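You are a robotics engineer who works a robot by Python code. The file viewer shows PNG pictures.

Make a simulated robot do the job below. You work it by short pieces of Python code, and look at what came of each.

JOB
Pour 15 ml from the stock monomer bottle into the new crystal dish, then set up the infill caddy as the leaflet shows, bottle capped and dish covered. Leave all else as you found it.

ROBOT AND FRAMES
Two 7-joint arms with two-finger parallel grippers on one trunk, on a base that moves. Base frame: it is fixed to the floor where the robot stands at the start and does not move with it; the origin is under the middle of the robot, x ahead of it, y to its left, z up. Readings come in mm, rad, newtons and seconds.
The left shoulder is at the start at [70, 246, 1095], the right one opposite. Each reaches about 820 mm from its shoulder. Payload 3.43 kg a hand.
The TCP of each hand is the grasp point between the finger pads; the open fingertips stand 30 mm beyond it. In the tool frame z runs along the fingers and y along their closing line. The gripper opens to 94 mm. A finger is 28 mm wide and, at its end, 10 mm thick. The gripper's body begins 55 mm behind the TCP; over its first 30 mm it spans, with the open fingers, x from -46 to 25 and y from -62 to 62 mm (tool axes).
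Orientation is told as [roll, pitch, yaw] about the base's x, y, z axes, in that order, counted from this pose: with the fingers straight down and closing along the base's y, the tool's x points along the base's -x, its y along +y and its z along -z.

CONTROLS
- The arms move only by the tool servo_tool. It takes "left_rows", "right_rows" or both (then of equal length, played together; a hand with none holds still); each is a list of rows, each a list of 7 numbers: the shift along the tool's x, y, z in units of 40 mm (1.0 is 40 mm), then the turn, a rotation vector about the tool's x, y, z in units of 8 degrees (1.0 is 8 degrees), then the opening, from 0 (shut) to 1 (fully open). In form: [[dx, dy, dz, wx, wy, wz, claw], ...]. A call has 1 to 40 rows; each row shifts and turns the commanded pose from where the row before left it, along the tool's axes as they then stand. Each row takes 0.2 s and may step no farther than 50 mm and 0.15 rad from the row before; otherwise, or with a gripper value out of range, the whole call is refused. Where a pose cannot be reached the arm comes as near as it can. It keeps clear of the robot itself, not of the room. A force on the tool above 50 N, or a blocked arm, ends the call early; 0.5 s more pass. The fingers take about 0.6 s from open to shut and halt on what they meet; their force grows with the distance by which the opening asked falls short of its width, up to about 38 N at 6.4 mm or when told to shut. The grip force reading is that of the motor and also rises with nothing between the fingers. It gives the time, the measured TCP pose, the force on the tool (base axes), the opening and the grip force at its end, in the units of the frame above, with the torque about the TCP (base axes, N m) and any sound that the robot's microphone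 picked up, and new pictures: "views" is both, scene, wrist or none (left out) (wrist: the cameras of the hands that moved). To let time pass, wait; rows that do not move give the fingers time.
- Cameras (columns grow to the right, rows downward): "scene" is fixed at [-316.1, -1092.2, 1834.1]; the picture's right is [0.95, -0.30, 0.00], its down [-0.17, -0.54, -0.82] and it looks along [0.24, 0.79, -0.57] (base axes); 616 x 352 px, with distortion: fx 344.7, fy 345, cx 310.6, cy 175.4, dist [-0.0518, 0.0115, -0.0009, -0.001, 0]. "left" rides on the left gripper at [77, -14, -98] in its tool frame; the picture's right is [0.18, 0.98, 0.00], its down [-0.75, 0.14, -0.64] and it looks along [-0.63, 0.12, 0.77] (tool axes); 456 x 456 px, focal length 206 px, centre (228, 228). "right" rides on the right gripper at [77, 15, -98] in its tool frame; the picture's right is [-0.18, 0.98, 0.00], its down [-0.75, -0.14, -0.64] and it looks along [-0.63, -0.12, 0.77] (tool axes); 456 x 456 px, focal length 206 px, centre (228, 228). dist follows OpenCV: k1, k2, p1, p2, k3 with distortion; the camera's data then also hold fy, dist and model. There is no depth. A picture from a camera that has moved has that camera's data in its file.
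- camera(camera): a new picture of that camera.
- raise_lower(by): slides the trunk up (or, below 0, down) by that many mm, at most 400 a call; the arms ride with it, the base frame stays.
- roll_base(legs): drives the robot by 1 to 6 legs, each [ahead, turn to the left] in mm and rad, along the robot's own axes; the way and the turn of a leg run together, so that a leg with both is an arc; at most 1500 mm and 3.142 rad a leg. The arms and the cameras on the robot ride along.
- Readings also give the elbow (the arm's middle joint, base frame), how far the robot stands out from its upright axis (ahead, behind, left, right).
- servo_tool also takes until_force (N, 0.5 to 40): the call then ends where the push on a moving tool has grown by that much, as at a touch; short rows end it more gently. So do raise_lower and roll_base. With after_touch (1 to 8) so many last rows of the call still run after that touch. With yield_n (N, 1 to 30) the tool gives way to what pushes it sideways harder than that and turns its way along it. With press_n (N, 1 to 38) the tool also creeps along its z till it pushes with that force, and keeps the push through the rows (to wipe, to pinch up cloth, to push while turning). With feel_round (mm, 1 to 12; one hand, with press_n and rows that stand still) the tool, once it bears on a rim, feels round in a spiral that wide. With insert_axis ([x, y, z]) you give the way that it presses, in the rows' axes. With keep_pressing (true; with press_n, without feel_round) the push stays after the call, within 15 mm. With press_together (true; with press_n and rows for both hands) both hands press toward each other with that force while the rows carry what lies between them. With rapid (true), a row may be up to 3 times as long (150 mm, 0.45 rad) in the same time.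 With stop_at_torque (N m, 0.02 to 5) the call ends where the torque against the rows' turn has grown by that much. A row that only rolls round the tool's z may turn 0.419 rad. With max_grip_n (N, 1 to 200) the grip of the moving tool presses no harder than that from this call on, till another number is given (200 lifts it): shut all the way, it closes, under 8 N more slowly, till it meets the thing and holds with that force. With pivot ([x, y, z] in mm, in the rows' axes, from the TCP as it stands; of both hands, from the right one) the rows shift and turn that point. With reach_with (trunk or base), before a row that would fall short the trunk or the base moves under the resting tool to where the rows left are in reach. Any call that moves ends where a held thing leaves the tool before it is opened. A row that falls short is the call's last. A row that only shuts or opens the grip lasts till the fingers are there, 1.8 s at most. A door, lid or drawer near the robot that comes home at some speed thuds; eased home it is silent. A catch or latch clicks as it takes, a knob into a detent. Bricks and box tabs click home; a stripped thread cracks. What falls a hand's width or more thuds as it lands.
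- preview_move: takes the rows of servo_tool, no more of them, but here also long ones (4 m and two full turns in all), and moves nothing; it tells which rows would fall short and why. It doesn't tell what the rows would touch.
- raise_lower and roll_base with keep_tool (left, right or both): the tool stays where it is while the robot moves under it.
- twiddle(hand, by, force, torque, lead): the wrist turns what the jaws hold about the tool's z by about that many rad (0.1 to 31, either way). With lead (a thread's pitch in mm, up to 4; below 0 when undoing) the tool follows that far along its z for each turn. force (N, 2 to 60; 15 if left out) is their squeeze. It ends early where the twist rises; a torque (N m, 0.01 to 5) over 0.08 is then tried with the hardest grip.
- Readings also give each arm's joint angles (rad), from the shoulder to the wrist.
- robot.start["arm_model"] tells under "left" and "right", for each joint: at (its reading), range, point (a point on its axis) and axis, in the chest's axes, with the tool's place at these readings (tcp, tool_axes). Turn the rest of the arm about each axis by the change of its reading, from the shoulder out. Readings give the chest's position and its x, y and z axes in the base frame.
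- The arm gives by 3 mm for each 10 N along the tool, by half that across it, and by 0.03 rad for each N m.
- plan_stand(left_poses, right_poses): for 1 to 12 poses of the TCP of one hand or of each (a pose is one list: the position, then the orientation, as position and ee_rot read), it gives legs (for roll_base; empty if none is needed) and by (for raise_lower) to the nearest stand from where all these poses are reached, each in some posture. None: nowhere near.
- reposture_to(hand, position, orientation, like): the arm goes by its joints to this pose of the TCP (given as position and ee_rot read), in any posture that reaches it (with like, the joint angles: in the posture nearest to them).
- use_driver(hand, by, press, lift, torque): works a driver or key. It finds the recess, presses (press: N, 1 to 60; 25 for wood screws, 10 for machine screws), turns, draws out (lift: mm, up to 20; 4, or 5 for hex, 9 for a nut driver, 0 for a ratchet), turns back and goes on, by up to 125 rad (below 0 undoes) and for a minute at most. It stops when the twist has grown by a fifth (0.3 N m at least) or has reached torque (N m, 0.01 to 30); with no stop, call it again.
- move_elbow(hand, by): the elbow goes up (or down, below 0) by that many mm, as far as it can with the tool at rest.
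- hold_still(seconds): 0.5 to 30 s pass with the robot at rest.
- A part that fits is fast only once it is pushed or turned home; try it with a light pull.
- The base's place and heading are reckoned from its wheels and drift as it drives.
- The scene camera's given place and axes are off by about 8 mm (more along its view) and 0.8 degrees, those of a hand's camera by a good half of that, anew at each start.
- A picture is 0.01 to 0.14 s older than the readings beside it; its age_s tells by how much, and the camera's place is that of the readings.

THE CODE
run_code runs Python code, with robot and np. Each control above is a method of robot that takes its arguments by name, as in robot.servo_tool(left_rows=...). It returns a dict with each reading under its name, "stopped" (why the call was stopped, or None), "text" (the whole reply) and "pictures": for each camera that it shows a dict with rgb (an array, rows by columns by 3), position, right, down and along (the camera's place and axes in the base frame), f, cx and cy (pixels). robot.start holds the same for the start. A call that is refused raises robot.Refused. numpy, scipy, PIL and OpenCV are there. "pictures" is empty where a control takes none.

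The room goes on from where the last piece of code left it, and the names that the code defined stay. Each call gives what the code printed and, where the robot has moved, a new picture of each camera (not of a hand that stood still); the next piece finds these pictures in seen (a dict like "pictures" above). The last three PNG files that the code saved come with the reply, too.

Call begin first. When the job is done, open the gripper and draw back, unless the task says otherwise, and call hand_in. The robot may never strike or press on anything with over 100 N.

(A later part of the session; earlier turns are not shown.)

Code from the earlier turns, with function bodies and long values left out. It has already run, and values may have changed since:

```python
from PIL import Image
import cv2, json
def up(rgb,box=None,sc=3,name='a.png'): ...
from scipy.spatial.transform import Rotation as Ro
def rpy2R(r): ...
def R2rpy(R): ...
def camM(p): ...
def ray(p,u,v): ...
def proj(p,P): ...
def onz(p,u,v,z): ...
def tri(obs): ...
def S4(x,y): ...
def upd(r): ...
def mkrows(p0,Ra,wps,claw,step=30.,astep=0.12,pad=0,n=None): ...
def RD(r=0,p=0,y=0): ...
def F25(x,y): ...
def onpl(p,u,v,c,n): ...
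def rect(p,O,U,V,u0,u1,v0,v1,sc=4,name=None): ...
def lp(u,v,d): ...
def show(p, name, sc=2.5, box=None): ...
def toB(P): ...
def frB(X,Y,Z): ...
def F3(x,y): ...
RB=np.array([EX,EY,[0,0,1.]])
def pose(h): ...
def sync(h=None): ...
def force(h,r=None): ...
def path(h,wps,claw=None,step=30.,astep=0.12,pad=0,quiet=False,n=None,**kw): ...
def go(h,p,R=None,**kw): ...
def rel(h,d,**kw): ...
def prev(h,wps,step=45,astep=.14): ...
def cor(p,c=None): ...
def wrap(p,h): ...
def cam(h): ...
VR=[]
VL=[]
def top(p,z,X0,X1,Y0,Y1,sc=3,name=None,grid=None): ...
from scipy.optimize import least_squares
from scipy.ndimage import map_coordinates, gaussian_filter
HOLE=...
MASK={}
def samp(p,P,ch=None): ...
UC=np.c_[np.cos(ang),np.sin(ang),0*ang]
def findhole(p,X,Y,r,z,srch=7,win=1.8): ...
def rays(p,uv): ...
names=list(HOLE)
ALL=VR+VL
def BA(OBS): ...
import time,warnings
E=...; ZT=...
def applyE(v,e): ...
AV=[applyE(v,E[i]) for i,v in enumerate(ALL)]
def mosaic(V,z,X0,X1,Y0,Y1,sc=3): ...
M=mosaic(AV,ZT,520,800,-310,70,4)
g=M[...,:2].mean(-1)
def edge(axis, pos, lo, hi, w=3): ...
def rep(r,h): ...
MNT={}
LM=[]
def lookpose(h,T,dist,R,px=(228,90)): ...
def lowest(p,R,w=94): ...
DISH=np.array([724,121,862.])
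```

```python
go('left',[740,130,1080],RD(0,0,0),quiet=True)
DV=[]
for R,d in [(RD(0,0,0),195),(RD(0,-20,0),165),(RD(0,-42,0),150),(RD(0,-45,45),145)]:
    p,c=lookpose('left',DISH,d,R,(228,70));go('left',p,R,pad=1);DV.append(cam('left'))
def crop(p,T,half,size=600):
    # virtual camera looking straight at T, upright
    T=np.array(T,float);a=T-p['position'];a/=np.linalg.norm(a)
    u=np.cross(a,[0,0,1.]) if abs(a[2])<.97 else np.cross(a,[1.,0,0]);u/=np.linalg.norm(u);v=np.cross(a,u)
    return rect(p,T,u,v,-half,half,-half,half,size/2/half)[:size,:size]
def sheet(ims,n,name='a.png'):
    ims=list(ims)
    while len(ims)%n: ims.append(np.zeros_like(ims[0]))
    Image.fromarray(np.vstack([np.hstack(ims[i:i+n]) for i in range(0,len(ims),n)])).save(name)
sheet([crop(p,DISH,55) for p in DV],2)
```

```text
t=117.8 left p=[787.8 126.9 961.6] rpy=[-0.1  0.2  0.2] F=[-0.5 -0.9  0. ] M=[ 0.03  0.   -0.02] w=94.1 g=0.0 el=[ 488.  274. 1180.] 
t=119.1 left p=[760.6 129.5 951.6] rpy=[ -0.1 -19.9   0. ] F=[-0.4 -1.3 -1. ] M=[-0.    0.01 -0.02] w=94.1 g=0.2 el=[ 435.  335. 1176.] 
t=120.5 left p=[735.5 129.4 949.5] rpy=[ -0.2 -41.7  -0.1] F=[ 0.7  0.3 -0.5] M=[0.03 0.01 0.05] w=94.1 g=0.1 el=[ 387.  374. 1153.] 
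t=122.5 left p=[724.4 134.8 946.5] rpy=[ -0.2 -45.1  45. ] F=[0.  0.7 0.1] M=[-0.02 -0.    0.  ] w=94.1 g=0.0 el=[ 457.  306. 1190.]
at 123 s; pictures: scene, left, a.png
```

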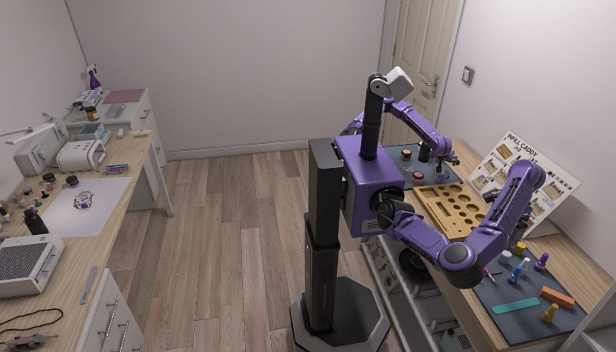

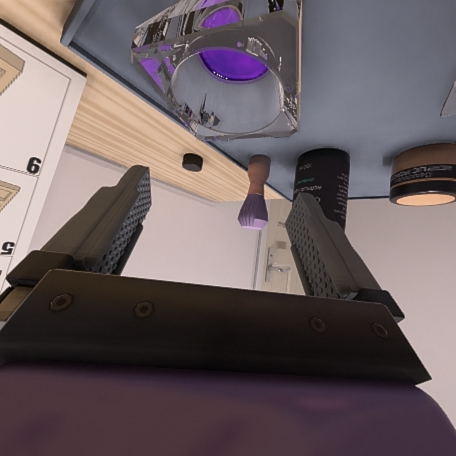

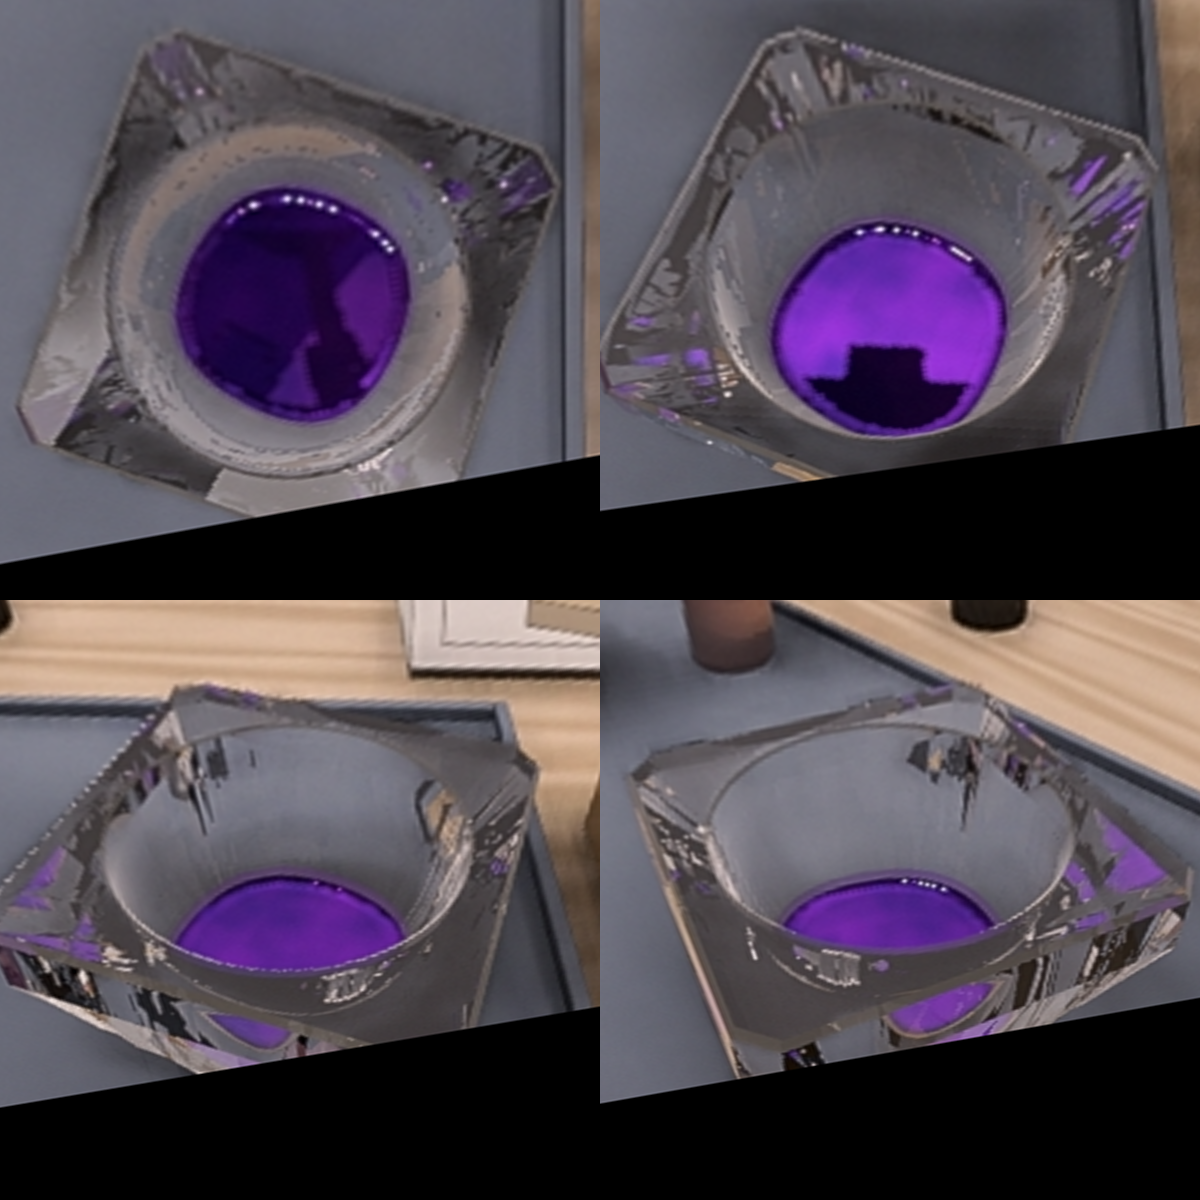

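```python
def uncrop(p,T,half,x,y,size=600):
    T=np.array(T,float);a=T-p['position'];a/=np.linalg.norm(a)
    u=np.cross(a,[0,0,1.]) if abs(a[2])<.97 else np.cross(a,[1.,0,0]);u/=np.linalg.norm(u);v=np.cross(a,u)
    k=2*half/size;return proj(p,T+u*((x%size)*k-half)+v*((y%size)*k-half))[0]
def ctri(V,T,half,pts,size=600):
    return tri([(V[i],*uncrop(V[i],T,half,x,y,size)) for i,x,y in pts])
print('far-left',ctri(DV,DISH,55,[(0,180,29),(1,798,29),(2,207,684),(3,655,752)]))
print('far-right',ctri(DV,DISH,55,[(0,537,143),(1,1140,134),(2,520,745),(3,975,684)]))
def fitcirc(obs,x0):
    def f(x):
        return np.concatenate([[np.hypot(*(onz(p,u,v,x[2])[:2]-x[:2]))-x[3]] for p,u,v in obs])
    s_=least_squares(f,x0,loss='soft_l1');return s_.x,s_.fun
def cobs(V,T,half,D,size=600): return [(V[i],*uncrop(V[i],T,half,x,y,size)) for i,L in D.items() for x,y in L]
print('cavity',fitcirc(cobs(DV,DISH,55,{0:[(107,300),(290,113),(470,300),(290,478)],1:[(706,265),(890,102),(1075,260),(885,437)],2:[(103,860),(290,723),(472,845),(280,971)],3:[(708,830),(890,726),(1074,835),(890,950)]}),[724,121,885,27]))
print('purple',fitcirc(cobs(DV,DISH,55,{0:[(176,310),(285,186),(411,295),(305,421)],1:[(772,325),(885,222),(1006,320)],2:[(177,940),(285,875),(403,935)],3:[(783,922),(890,877),(996,925)]}),[724,121,855,20]))
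go('left',[700,100,1060],RD(0,-20,0))
for i in range(4):
    r=upd(robot.hold_still(seconds=30));print(r['left_wrist_force'],r['right_wrist_force'],r['left_moment'])
print(r['text'])
```

```text
far-left (array([731.609, 138.46 , 906.491]), array([27.945, 13.394,  5.024, 38.453]))
far-right (array([728.898,  92.302, 908.161]), array([15.352,  4.298, 12.999, 14.948]))
cavity (array([724.16 , 122.837, 879.413,  30.589]), array([-0.51 , -0.072, -0.093, -0.163, -0.384,  0.226,  0.184, -0.598,  0.434,  0.319, -0.146,  0.566,  0.438, -0.059, -0.27 ,  0.12 ]))
purple (array([723.865, 123.042, 846.004,  23.504]), array([-0.441,  0.186,  0.235, -0.276,  0.118,  0.806, -0.071, -0.389, -0.262,  0.085,  0.992, -0.065, -0.613]))
t=124.7 left p=[ 699.4   99.7 1060.3] rpy=[ -0.1 -20.2  -0.2] F=[-0.8  0.  -0.3] M=[-0.    0.01 -0.02] w=94.1 g=0.0 el=[ 413.  345. 1198.] 
[-1.0, 0.0, -0.3] [0.5, 0.1, -0.5] [-0.04, 0.02, -0.02]
[0.7, 0.1, -0.5] [0.0, -0.7, 0.4] [0.06, 0.0, 0.02]
[0.0, 0.1, -0.1] [0.2, 0.3, 0.1] [0.01, -0.03, -0.02]
[-0.2, -0.3, -0.1] [0.6, 0.0, 0.3] [0.01, 0.02, 0.02]
time: 244.7
left_position: [706.3, 13.8, 1060.1]
left_ee_rot: [-0.001, -0.353, -0.124]
left_wrist_force: [-0.2, -0.3, -0.1]
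left_mean force: [0.0, -0.05, 0.01]
left_moment: [0.01, 0.02, 0.02]
left_grip_width: 94.1
left_gripper_force: 0.0
left_joint angles: [2.204, 0.958, 1.257, 1.906, -0.915, -1.735, 1.454]
left_elbow: [451.7, 292.6, 1198.2]
right_position: [497.5, -544.9, 1101.1]
right_ee_rot: [-0.007, -0.002, -0.118]
right_wrist_force: [0.6, 0.0, 0.3]
right_mean force: [0.03, 0.07, 0.0]
right_moment: [0.03, -0.02, 0.01]
right_grip_width: 94.2
right_gripper_force: 0.0
right_joint angles: [2.766, 1.342, 0.883, 2.004, -0.187, -2.473, 1.6]
right_elbow: [215.9, -673.3, 1167.2]
trunk travel left (down, up): [-673.0, 167.0]
robot x, y, heading: [161.4, -139.5, -0.13]
stands out: [544.0, 272.0, 540.0, 595.0]
chest position: [161.8, -140.8, 1093.9]
chest axes: [[0.9918, -0.1281, -0.0001], [0.1281, 0.9918, 0.0001], [0.0001, -0.0001, 1.0]]
at 245 s; pictures: scene, left
```

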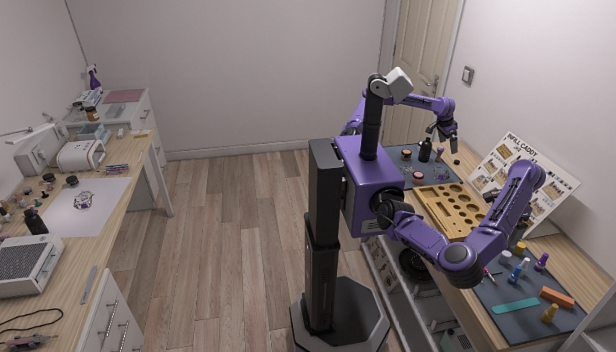

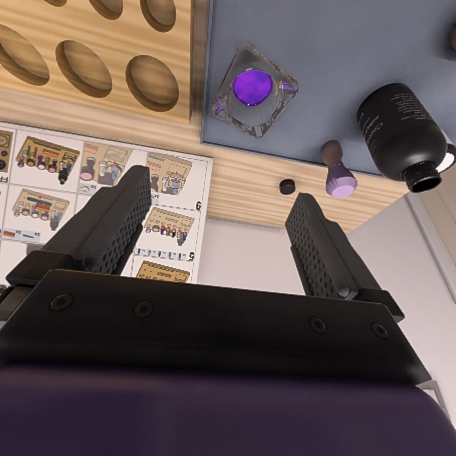

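```python
t=time.time();W=[]
for i in range(8):
    r=upd(robot.hold_still(seconds=30));W.append(r['left_mean force']+r['right_mean force'])
print(np.array(W),np.std(W,0),time.time()-t)
t=time.time();W=[]
for i in range(12):
    r=upd(robot.hold_still(seconds=2));W.append(r['left_mean force']+r['right_mean force'])
print(np.std(W,0),time.time()-t)
```

```text
[[ 0.01 -0.03 -0.04 -0.06 -0.01  0.  ]
 [ 0.    0.02  0.05  0.    0.01 -0.03]
 [-0.04  0.   -0.02  0.02  0.03 -0.07]
 [ 0.01  0.   -0.04  0.   -0.03 -0.03]
 [-0.01 -0.01  0.01  0.01 -0.01  0.  ]
 [ 0.05 -0.01  0.06 -0.01 -0.01  0.06]
 [-0.05  0.02 -0.02 -0.07 -0.03  0.03]
 [-0.06  0.   -0.01  0.   -0.01  0.  ]] [0.034 0.015 0.036 0.031 0.019 0.037] 115.04282331466675
[0.116 0.098 0.092 0.094 0.095 0.095] 11.600313186645508
at 509 s; pictures: scene
```

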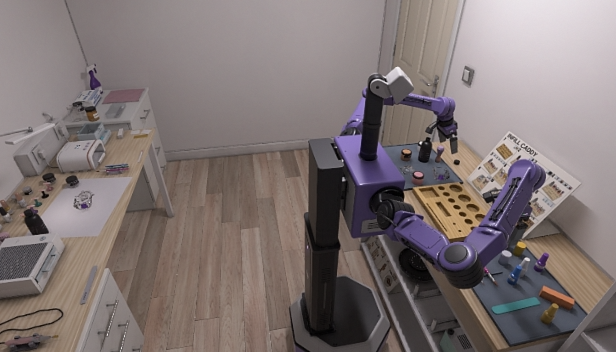

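```python
from scipy.optimize import minimize
def sampc(p,P):
    q=proj(p,P.reshape(-1,3)).astype(np.float32)
    if 'fl' not in p: 
        a=p['rgb'].astype(np.float32).copy();a[MASK[p['h']]]=np.nan;p['fl']=a
    v=np.stack([map_coordinates(p['fl'][...,c],[q[:,1],q[:,0]],order=1,cval=np.nan) for c in range(3)],-1)
    return v.reshape(P.shape[:-1]+(3,))
def fitdisc(V,x0,dl=(3,1.5,.7),fix=None,sign=0):
    x=np.array(x0,float)
    free=[i for i in range(4) if not fix or i not in fix]
    for d in dl:
        def f(y):
            z=x.copy();z[free]=y;c=z[:3];S=[]
            for p in V:
                df=sampc(p,c+UC*(z[3]-d))-sampc(p,c+UC*(z[3]+d))
                S.append(np.sqrt(np.linalg.norm(df,axis=1)+4) if sign==0 else np.tanh(sign*df.mean(1)/80))
            return -np.nanmean(S)
        y=x[free];s_=minimize(f,y,method='Nelder-Mead',options=dict(initial_simplex=np.vstack([y,y+np.eye(len(y))*d]),xatol=.05,fatol=1e-3));x[free]=s_.x
    return x.round(2),round(-s_.fun,2)
def overlay(V,circs,T,half,size=400,n=4,name='a.png',lines=()):
    ims=[]
    for p in V:
        im=crop(p,T,half,size).copy();Tt=np.array(T,float);a=Tt-p['position'];D=np.linalg.norm(a);a/=D
        u=np.cross(a,[0,0,1.]) if abs(a[2])<.97 else np.cross(a,[1.,0,0]);u/=np.linalg.norm(u);v=np.cross(a,u)
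        def pj(P):
            Q=P-p['position'];Q=Q*(D/(Q@a))[:,None];return (np.c_[Q@u,Q@v]+half)*size/2/half
        for c in circs:
            for q in pj(np.array(c[:3])+UC*c[3]): cv2.circle(im,(int(round(q[0])),int(round(q[1]))),1,(0,255,0),-1)
        for L in lines:
            L=np.array(L,float)
            for a0,a1 in zip(L[:-1],L[1:]):
                for q in pj(np.linspace(a0,a1,max(2,int(np.linalg.norm(a1-a0)/4)))): cv2.circle(im,(int(round(q[0])),int(round(q[1]))),1,(0,255,0),-1)
        ims.append(im)
    sheet(ims,n,name)
def G(i,x,y): return (LM[i],455-(x%456),299-(y%300))
OB={}
for nm,o,r0 in [('tan',[G(0,45,205),G(2,1108,240),G(3,1508,134),G(4,160,453)],20),('pink',[G(0,230,285),G(3,1675,196),G(5,831,474)],20),('whitej',[G(1,553,149),G(2,1090,124),G(5,559,499),G(6,1008,530)],20),('duster',[G(1,638,126),G(2,1176,101),G(6,1128,497)],12),('cap',[G(0,192,62),G(1,676,97),G(6,1157,454)],13),('mouth',[G(1,578,167),G(2,1150,127),G(5,634,447)],12)]:
    X,e=tri(o);x,sc_=fitdisc(LM,[*X,r0],sign=(1 if nm in('tan','pink','whitej') else 0));OB[nm]=x;print(nm,X.round(1),e.round(1),x,sc_)
overlay(LM+[DV[3]],[OB['mouth']],[715,292,915],90,450,4,'a.png')
overlay(LM+[DV[3]],[OB['cap']],OB['cap'][:3],30,300,4,'b.png')
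overlay(LM+[DV[3]],[OB['duster']],OB['duster'][:3]-[0,0,40],60,400,4,'c.png')
```

```text
tan [623.3 322.1 884.3] [2.3 0.9 2.1 0.4] [625.11 321.99 888.25  21.4 ] 0.56
pink [593.6 110.4 882.3] [3.  1.7 2.3] [594.16 110.9  888.43  21.09] 0.66
whitej [750.8 387.7 881.3] [0.8 1.  1.1 0.8] [752.3  385.97 890.59  21.25] 0.74
duster [788.  266.5 924.3] [1.3 1.9 1.9] [785.94 265.2  933.77  13.01] 6.26
cap [889.4 240.1 843.5] [0.9 1.  0.6] [887.9  239.32 848.06  14.74] 7.12
mouth [719.4 293.9 971.6] [0.9 0.6 1.3] [717.84 293.73 976.11  10.75] 7.44
at 509 s; pictures: a.png, b.png, c.png
```

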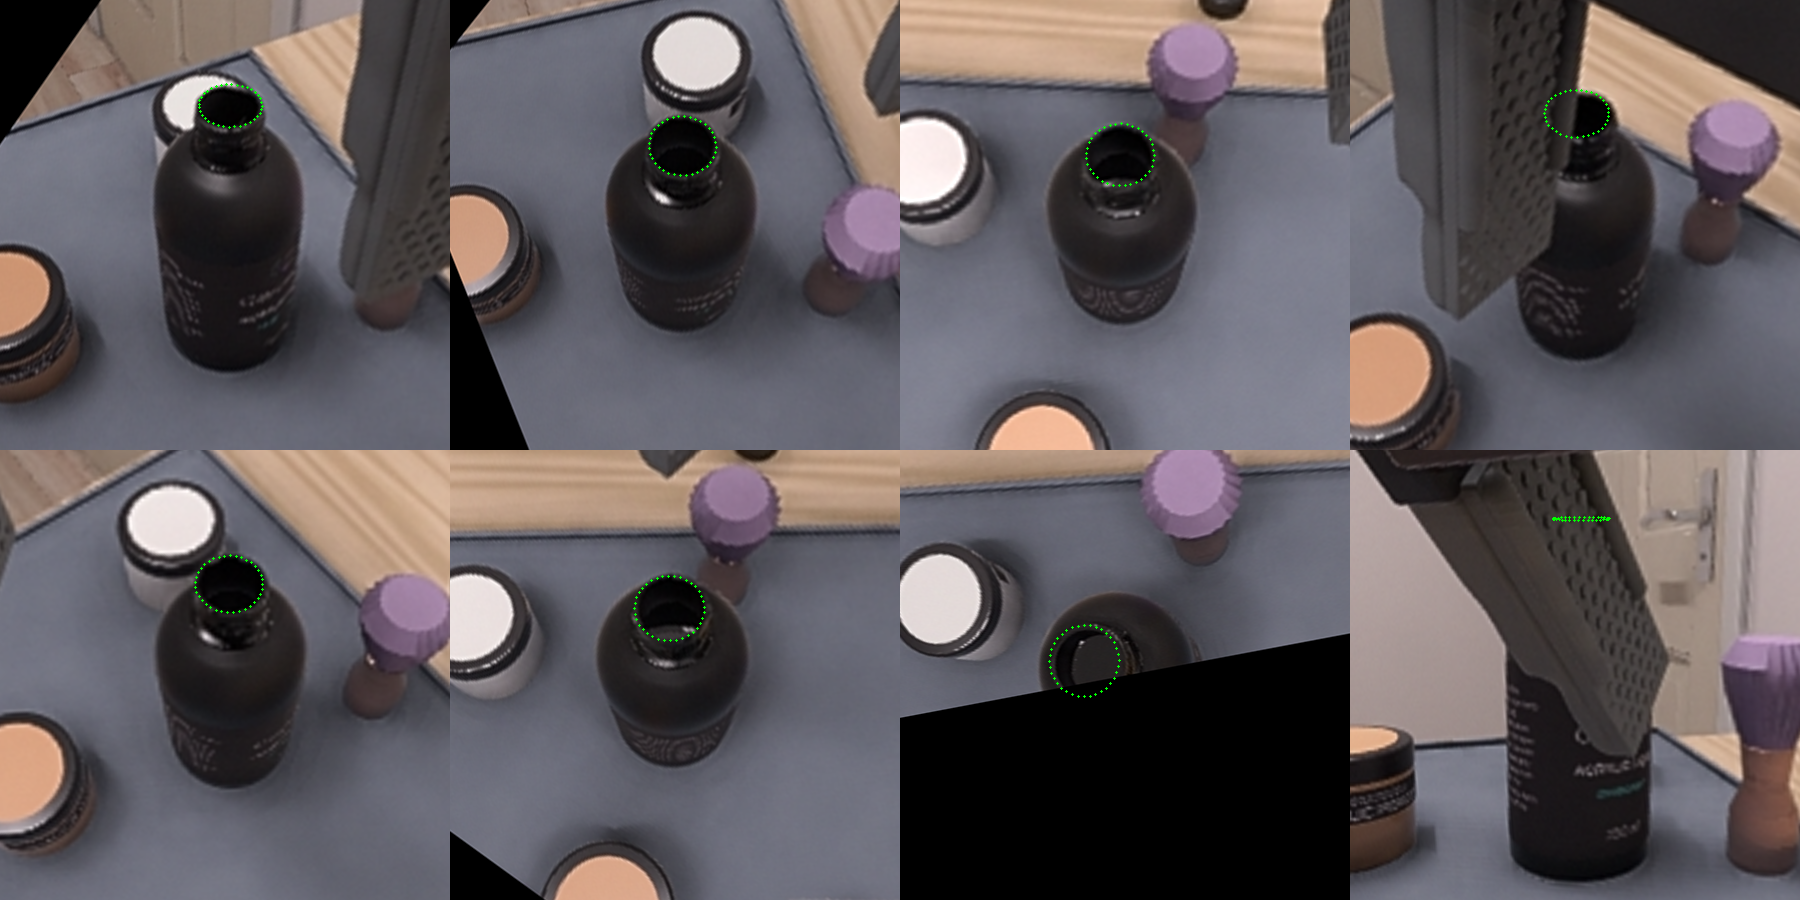

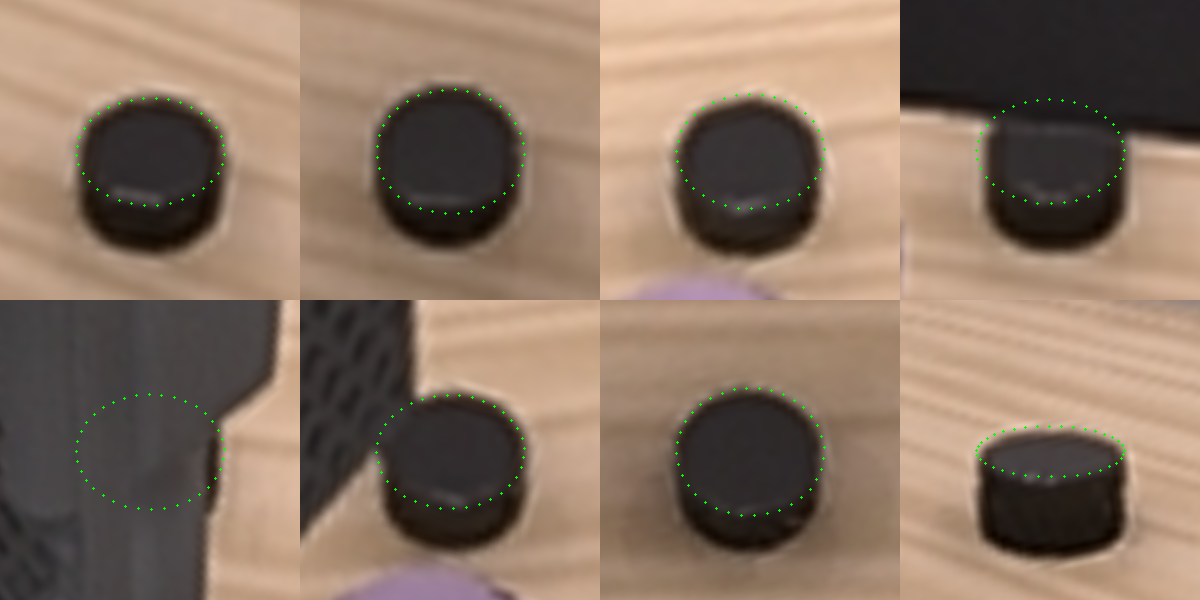

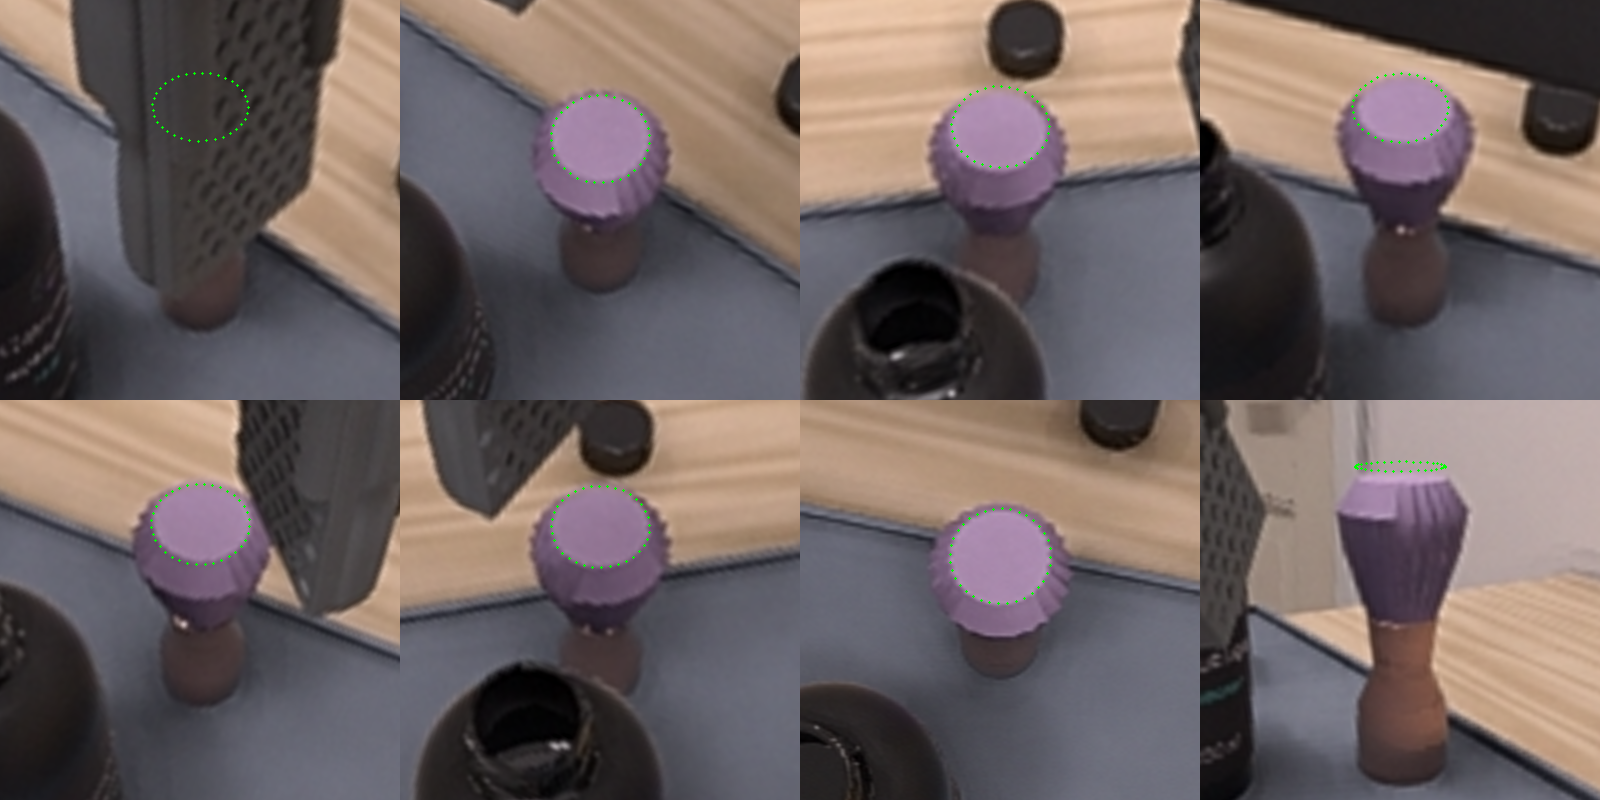

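```python
go('left',[640,130,1120],RD(0,0,0),quiet=True)
go('right',[600,-250,1100],RD(0,0,0))
p,c=lookpose('left',[570,-250,1160],300,RD(0,-80,-90),(228,110));print(p,c)
prev('left',[(p,RD(0,-80,-90))])
```

```text
t=512.1 right p=[ 600.2 -249.4 1099.6] rpy=[-0.3  0.1  0.1] F=[ 0.4  0.6 -0.4] M=[-0.02  0.01  0.01] w=94.2 g=0.0 el=[ 410. -522. 1278.] 
[ 570.123  -54.089 1216.489] [ 559.643   49.819 1161.029]
every row is in reach
at 512 s; pictures: scene, right, left
```

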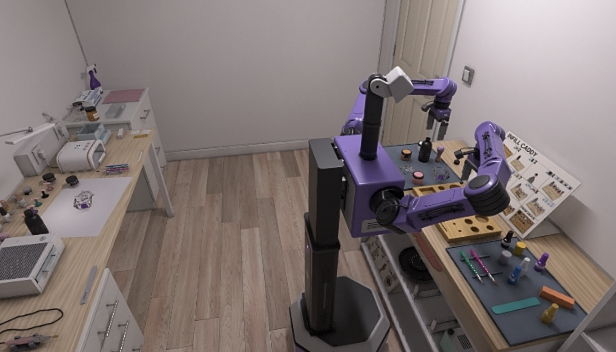

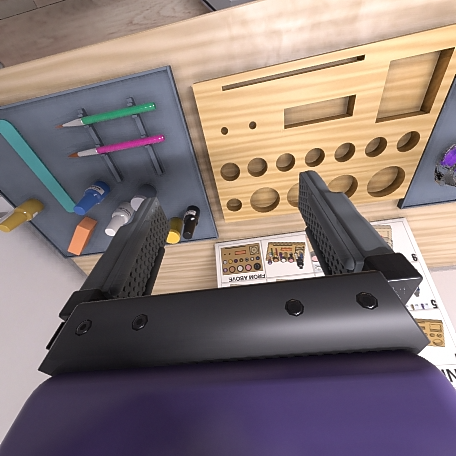

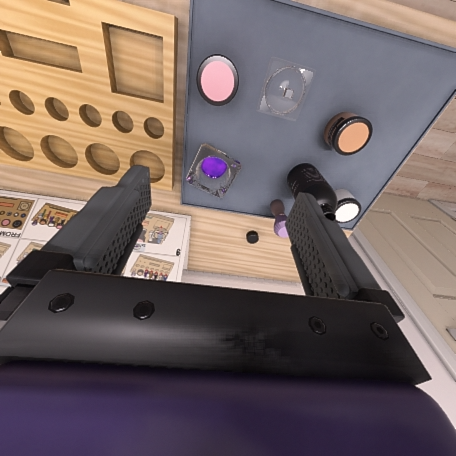

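```python
go('left',[585,-40,1240],RD(0,-80,-90),pad=1);G1=cam('left');pr,Rr=pose('right')
def toolview(p,O,U,V,u0,u1,v0,v1,sc=3,name=None,grid=20):
    im=rect(p,O,U,V,u0,u1,v0,v1,sc).copy()
    for u in np.arange(np.ceil(u0/grid)*grid,u1,grid):
        x=int(round((u-u0)*sc));cv2.line(im,(x,0),(x,im.shape[0]),(255,255,0),1) if u==0 else cv2.line(im,(x,0),(x,10),(255,0,0),1);cv2.putText(im,'%d'%u,(x-10,22),0,.4,(255,0,0),1)
    for v in np.arange(np.ceil(v0/grid)*grid,v1,grid):
        y=int(round((v-v0)*sc));cv2.line(im,(0,y),(im.shape[1],y),(255,255,0),1) if v==0 else cv2.line(im,(0,y),(10,y),(255,0,0),1);cv2.putText(im,'%d'%v,(12,y+4),0,.4,(255,0,0),1)
    if name: Image.fromarray(im).save(name)
    return im
toolview(G1,pr,Rr[:,0],Rr[:,2],-100,160,-260,60,3,'a.png')
go('right',[600,-270,1100],RD(0,0,-90),pad=1);G2=cam('left');pr,Rr=pose('right')
_=toolview(G2,pr,-Rr[:,1],Rr[:,2],-130,130,-260,60,3,'b.png')
```

```text
t=516.2 left p=[ 584.7  -39.  1240.7] rpy=[ -0.  -80.4 -89.9] F=[-0.1 -0.8 -0.3] M=[ 0.04 -0.01 -0.01] w=94.1 g=0.1 el=[ 386.  383. 1135.] 
t=519.5 right p=[ 600.6 -268.4 1100.6] rpy=[ -0.3  -0.1 -89.8] F=[-0.4  0.2 -0.5] M=[ 0.02  0.04 -0.01] w=94.2 g=0.0 el=[ 350. -484. 1336.]
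at 520 s; pictures: scene, right, left, a.png, b.png
```

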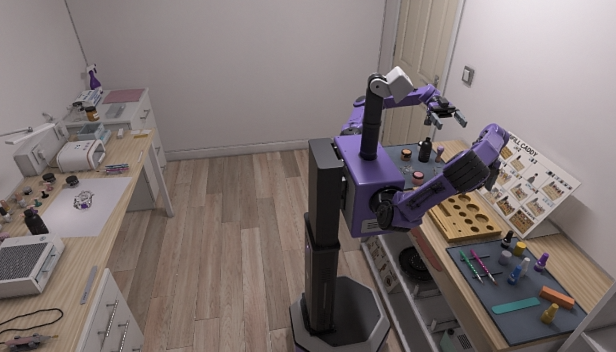

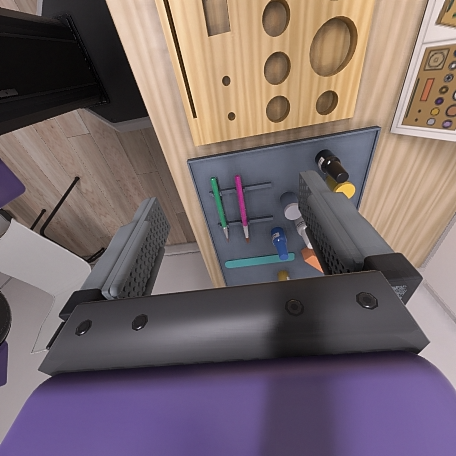

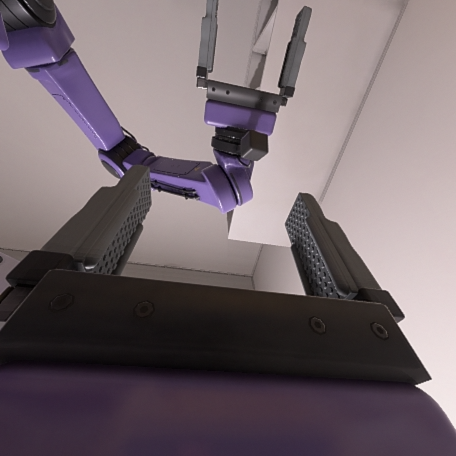

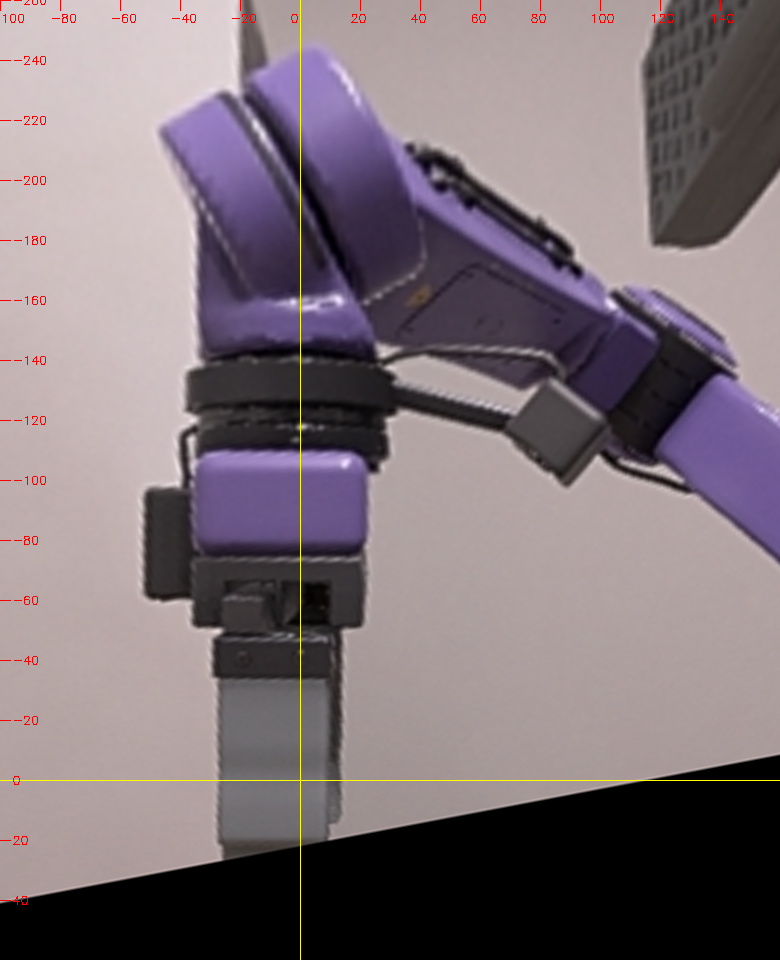

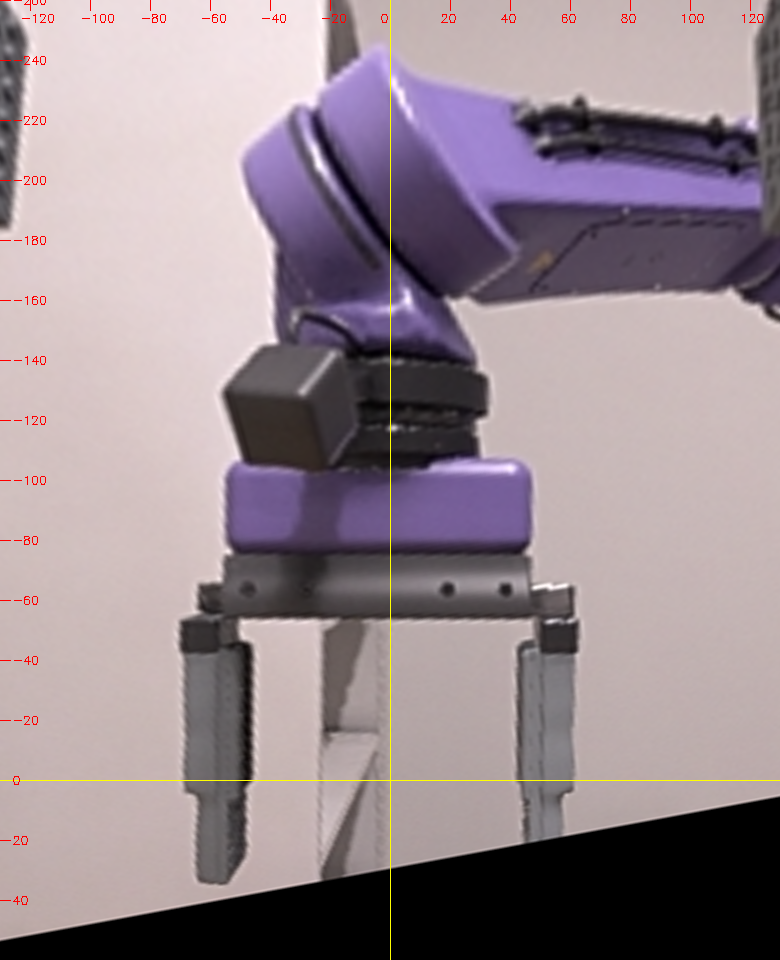

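```python
go('right',[600,-330,1100],RD(0,0,0))
go('left',[640,130,1120],RD(0,-30,0),quiet=True)
RG=RD(0,-60,30);BX=np.array([717.8,293.7])
pg=np.array([*BX,925.])
go('left',pg-RG[:,2]*110+[0,0,60],RG,quiet=True)
go('left',pg-RG[:,2]*110,RG,pad=1);S1=cam('left')
def side(p,X,Y,half,z0,z1,sc=5,name=None,grid=10):
    a=np.array([X,Y,0.])-p['position'];a[2]=0;a/=np.linalg.norm(a);u=np.cross(a,[0,0,1.])
    im=rect(p,[X,Y,z1],u,[0,0,-1],-half,half,0,z1-z0,sc).copy()
    for uu in np.arange(np.ceil(-half/grid)*grid,half,grid):
        x=int(round((uu+half)*sc));cv2.line(im,(x,0),(x,10),(255,0,0),1);cv2.putText(im,'%d'%uu,(x-10,22),0,.4,(255,0,0),1)
    for z in np.arange(np.ceil(z0/grid)*grid,z1,grid):
        y=int(round((z1-z)*sc));cv2.line(im,(0,y),(10,y),(255,0,0),1);cv2.putText(im,'%d'%z,(12,y+4),0,.4,(255,0,0),1)
    if name: Image.fromarray(im).save(name)
    return im
def gam(im,g=.6): return (255*(im/255.)**g).astype(np.uint8)
Image.fromarray(np.hstack([gam(side(S1,*BX,60,820,995)),side(S1,786,265.2,40,820,995)])).save('a.png')
show(S1,'b.png')
```

```text
t=522.9 right p=[ 600.9 -330.2 1102.4] rpy=[-0.2 -0.1  0.2] F=[-0.5  0.6  1. ] M=[-0.02 -0.01 -0.02] w=94.2 g=0.0 el=[ 369. -572. 1256.] 
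  off target by [ 1.7 -8.1  6.9] 3.4
t=528.3 left p=[ 637.   238.  1046.9] rpy=[  0.3 -57.8  27.2] F=[ 0.3  0.6 -0.4] M=[0.02 0.01 0.01] w=94.1 g=0.2 el=[ 281.  417. 1099.]  left hand out of reach, approached as far as the arm can: row 7 (row 7: joint 4 at its end (1 is at the shoulder); short by 10.0 mm and 0.052 rad)
  off target by [ 3.7 -5.4 56.1] 2.8
t=528.9 left p=[ 639.   240.7 1036.1] rpy=[  1.  -58.   27.3] F=[-0.1  0.7 -0.3] M=[0.01 0.   0.  ] w=94.1 g=0.1 el=[ 277.  419. 1096.]  left hand out of reach, approached as far as the arm can: row 1 (row 1: joint 4 at its end (1 is at the shoulder); short by 12.0 mm and 0.017 rad)
at 529 s; pictures: scene, right, left, a.png, b.png
```

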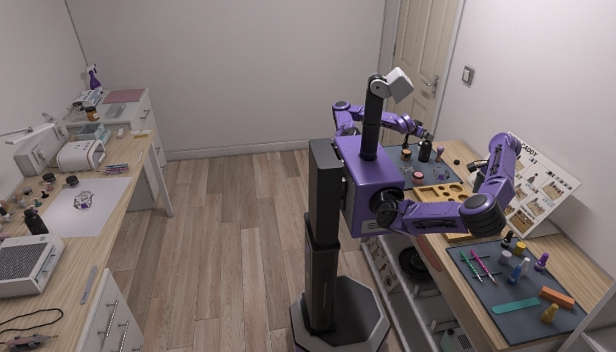

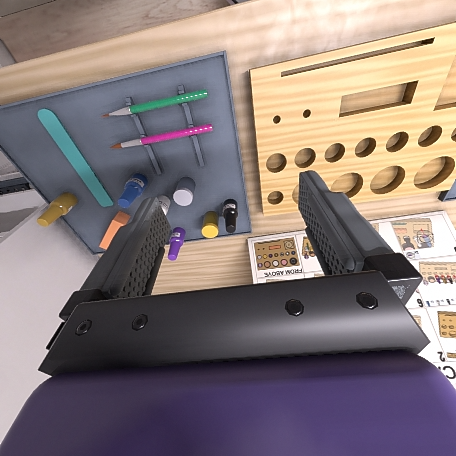

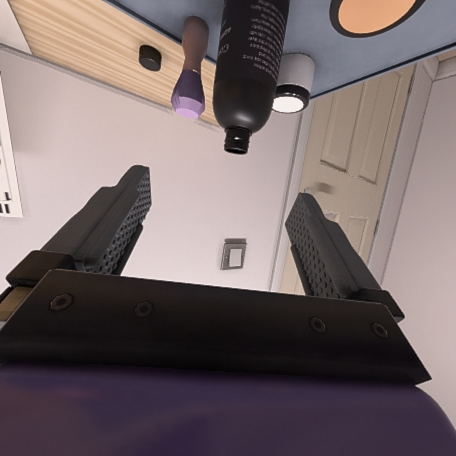

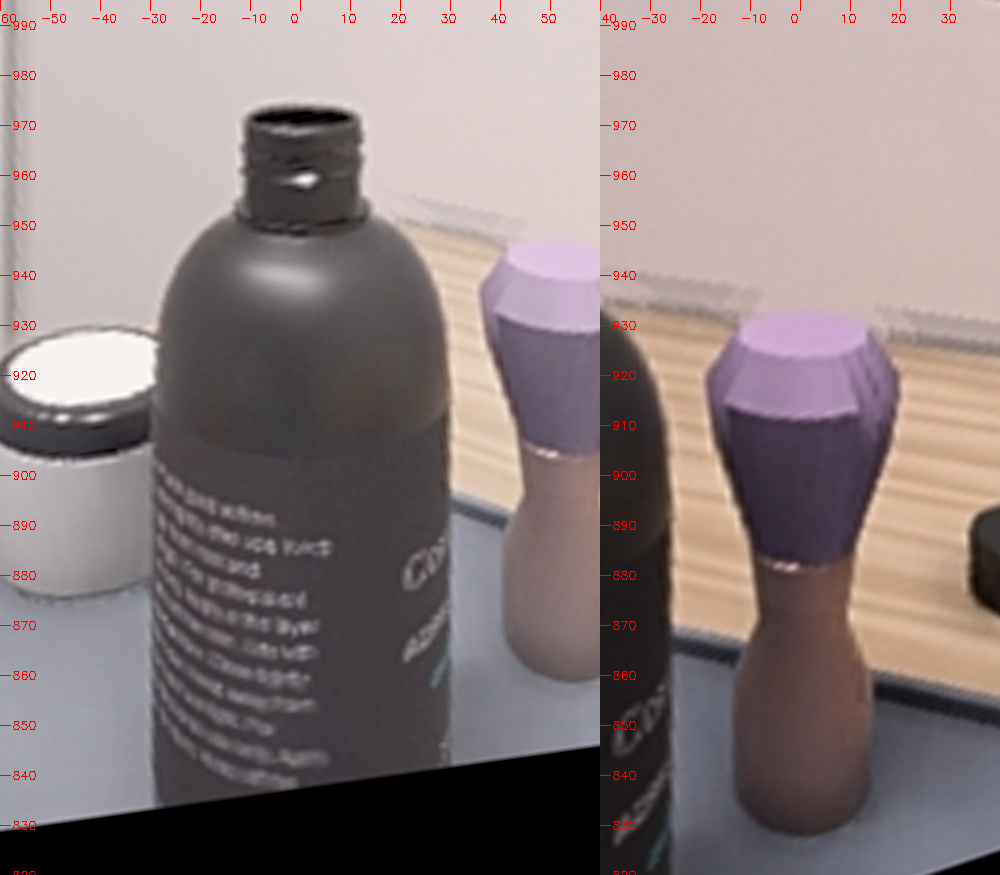

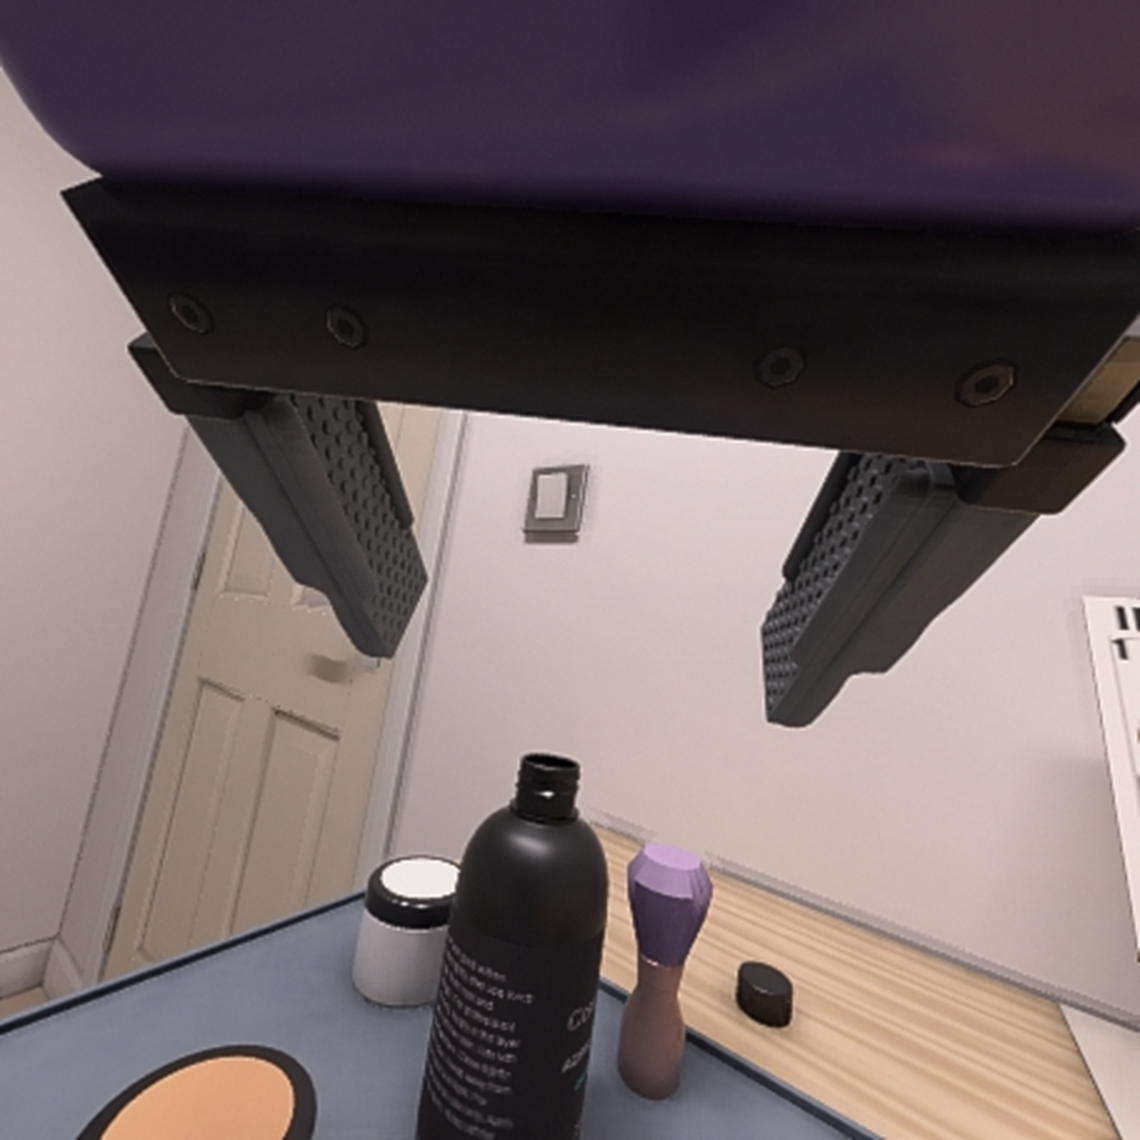

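```python
r=upd(robot.raise_lower(by=130));sync();rep(r,'left');rep(r,'right');print(r['chest position'])
RG=RD(0,-52,30);pg=np.array([*BX,905.])
prev('left',[(pg-RG[:,2]*110+[0,0,40],RG),(pg-RG[:,2]*90,RG),(pg,RG),(pg+[0,0,70],RG)])
for hd in(-60,-90):
    f=np.array([np.cos(np.radians(hd)),np.sin(np.radians(hd)),0])
    prev('left',[(pg+[0,0,70],RG),(np.array([724,123,940])-f*75,RD(0,-52,hd)),(np.array([724,123,930])-f*75,RD(0,45,hd))])
```

```text
t=531.0 left p=[ 639.7  238.4 1164.4] rpy=[  0.9 -58.1  27.1] F=[-0.4  0.3 -0.7] M=[-0.    0.03  0.01] w=94.1 g=0.1 el=[ 282.  415. 1228.] 
t=531.0 right p=[ 601.1 -329.2 1230.8] rpy=[-0.1 -0.1  0.1] F=[ 0.6 -0.1  0.6] M=[0.01 0.02 0.02] w=94.2 g=0.1 el=[ 373. -574. 1387.] 
[162.8, -141.3, 1221.9]
every row is in reach
every row is in reach
every row is in reach
at 531 s; pictures: scene, right, left
```

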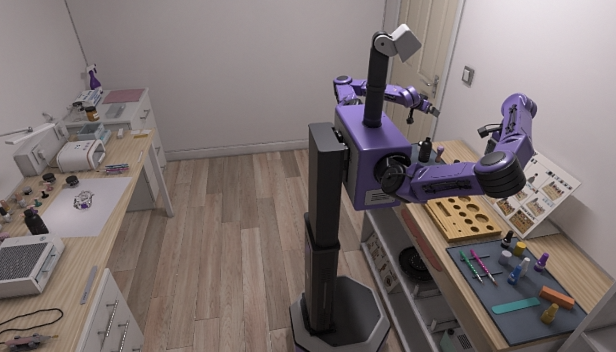

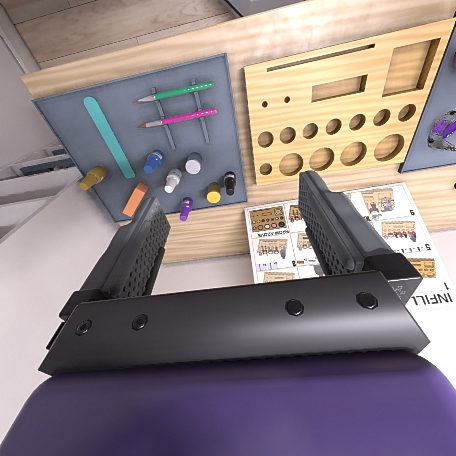

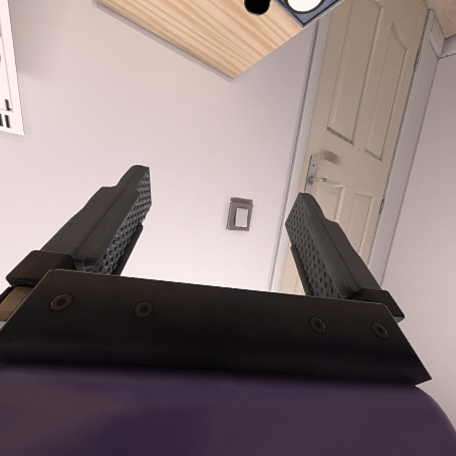

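```python
go('left',[640,330,1160],RD(0,-45,20))
DISH=np.array([724.2,122.8,862.])
go('right',[680,-60,1080],RD(0,-15,50))
DPOS=[(RD(0,-12,70),180),(RD(0,-25,70),170),(RD(0,-22,25),175),(RD(0,-50,70),190)]
def dishviews(L=DPOS):
    V=[]
    for R,d in L:
        p,c=lookpose('right',DISH,d,R,(228,95))
        assert lowest(p,R)[2]>900,(p,lowest(p,R))
        go('right',p,R,pad=1);V.append(cam('right'))
    return V
DE=dishviews()
go('right',[640,-60,1030],RD(0,-25,60))
sheet([crop(p,DISH,55) for p in DE],2)
```

```text
t=532.4 left p=[ 638.   330.3 1160.2] rpy=[ -0.6 -45.   20.9] F=[ 0.2  0.1 -0.1] M=[ 0.03  0.   -0.01] w=94.1 g=0.0 el=[ 216.  414. 1194.] 
t=535.2 right p=[ 678.7  -61.4 1079.5] rpy=[ -0.1 -14.6  50. ] F=[-0.4  0.5  0.2] M=[-0.02  0.04  0.02] w=94.2 g=0.0 el=[ 521. -403. 1308.] 
  off target by [-25.7 -74.2  42.8] 6.8
t=537.0 right p=[721.7  80.3 997.1] rpy=[ -0.1 -13.2  63.3] F=[ 0.3  0.4 -0.1] M=[0.01 0.02 0.03] w=94.2 g=0.1 el=[ 503. -229. 1206.]  right hand out of reach, approached as far as the arm can: row 6 (row 6: joint 2 at its end (1 is at the shoulder); short by 5.0 mm and 0.0 rad)
  off target by [-19.  -56.7  44. ] 13.6
t=537.5 right p=[722.9  82.2 995.9] rpy=[ -0.1 -13.2  63.2] F=[-0.1  1.1  0.3] M=[-0.06  0.    0.01] w=94.2 g=0.1 el=[ 503. -229. 1206.]  right hand out of reach, approached as far as the arm can: row 1 (row 1: joint 2 at its end (1 is at the shoulder); short by 24.0 mm and 0.07 rad)
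  off target by [-27.3 -40.6  40.8] 38.3
t=538.0 right p=[722.9  82.1 995.9] rpy=[ -0.1 -13.1  62.3] F=[ 0.6 -0.4 -0.1] M=[-0.    0.01 -0.02] w=94.2 g=0.2 el=[ 502. -225. 1204.]  right hand out of reach, approached as far as the arm can: row 1 (row 1: the arm would meet the robot's body; short by 9.0 mm and 0.105 rad)
t=539.8 right p=[720.8  84.8 963.7] rpy=[ -0.2 -50.2  70.3] F=[0.5 0.2 0. ] M=[-0.02 -0.01  0.01] w=94.2 g=0.1 el=[ 525. -351. 1134.] 
t=541.9 right p=[ 637.7  -60.9 1027.7] rpy=[  0.2 -25.4  59.9] F=[ 0.8 -0.6  0. ] M=[0.02 0.   0.01] w=94.2 g=0.1 el=[ 524. -458. 1234.]
at 542 s; pictures: scene, right, left, a.png
```

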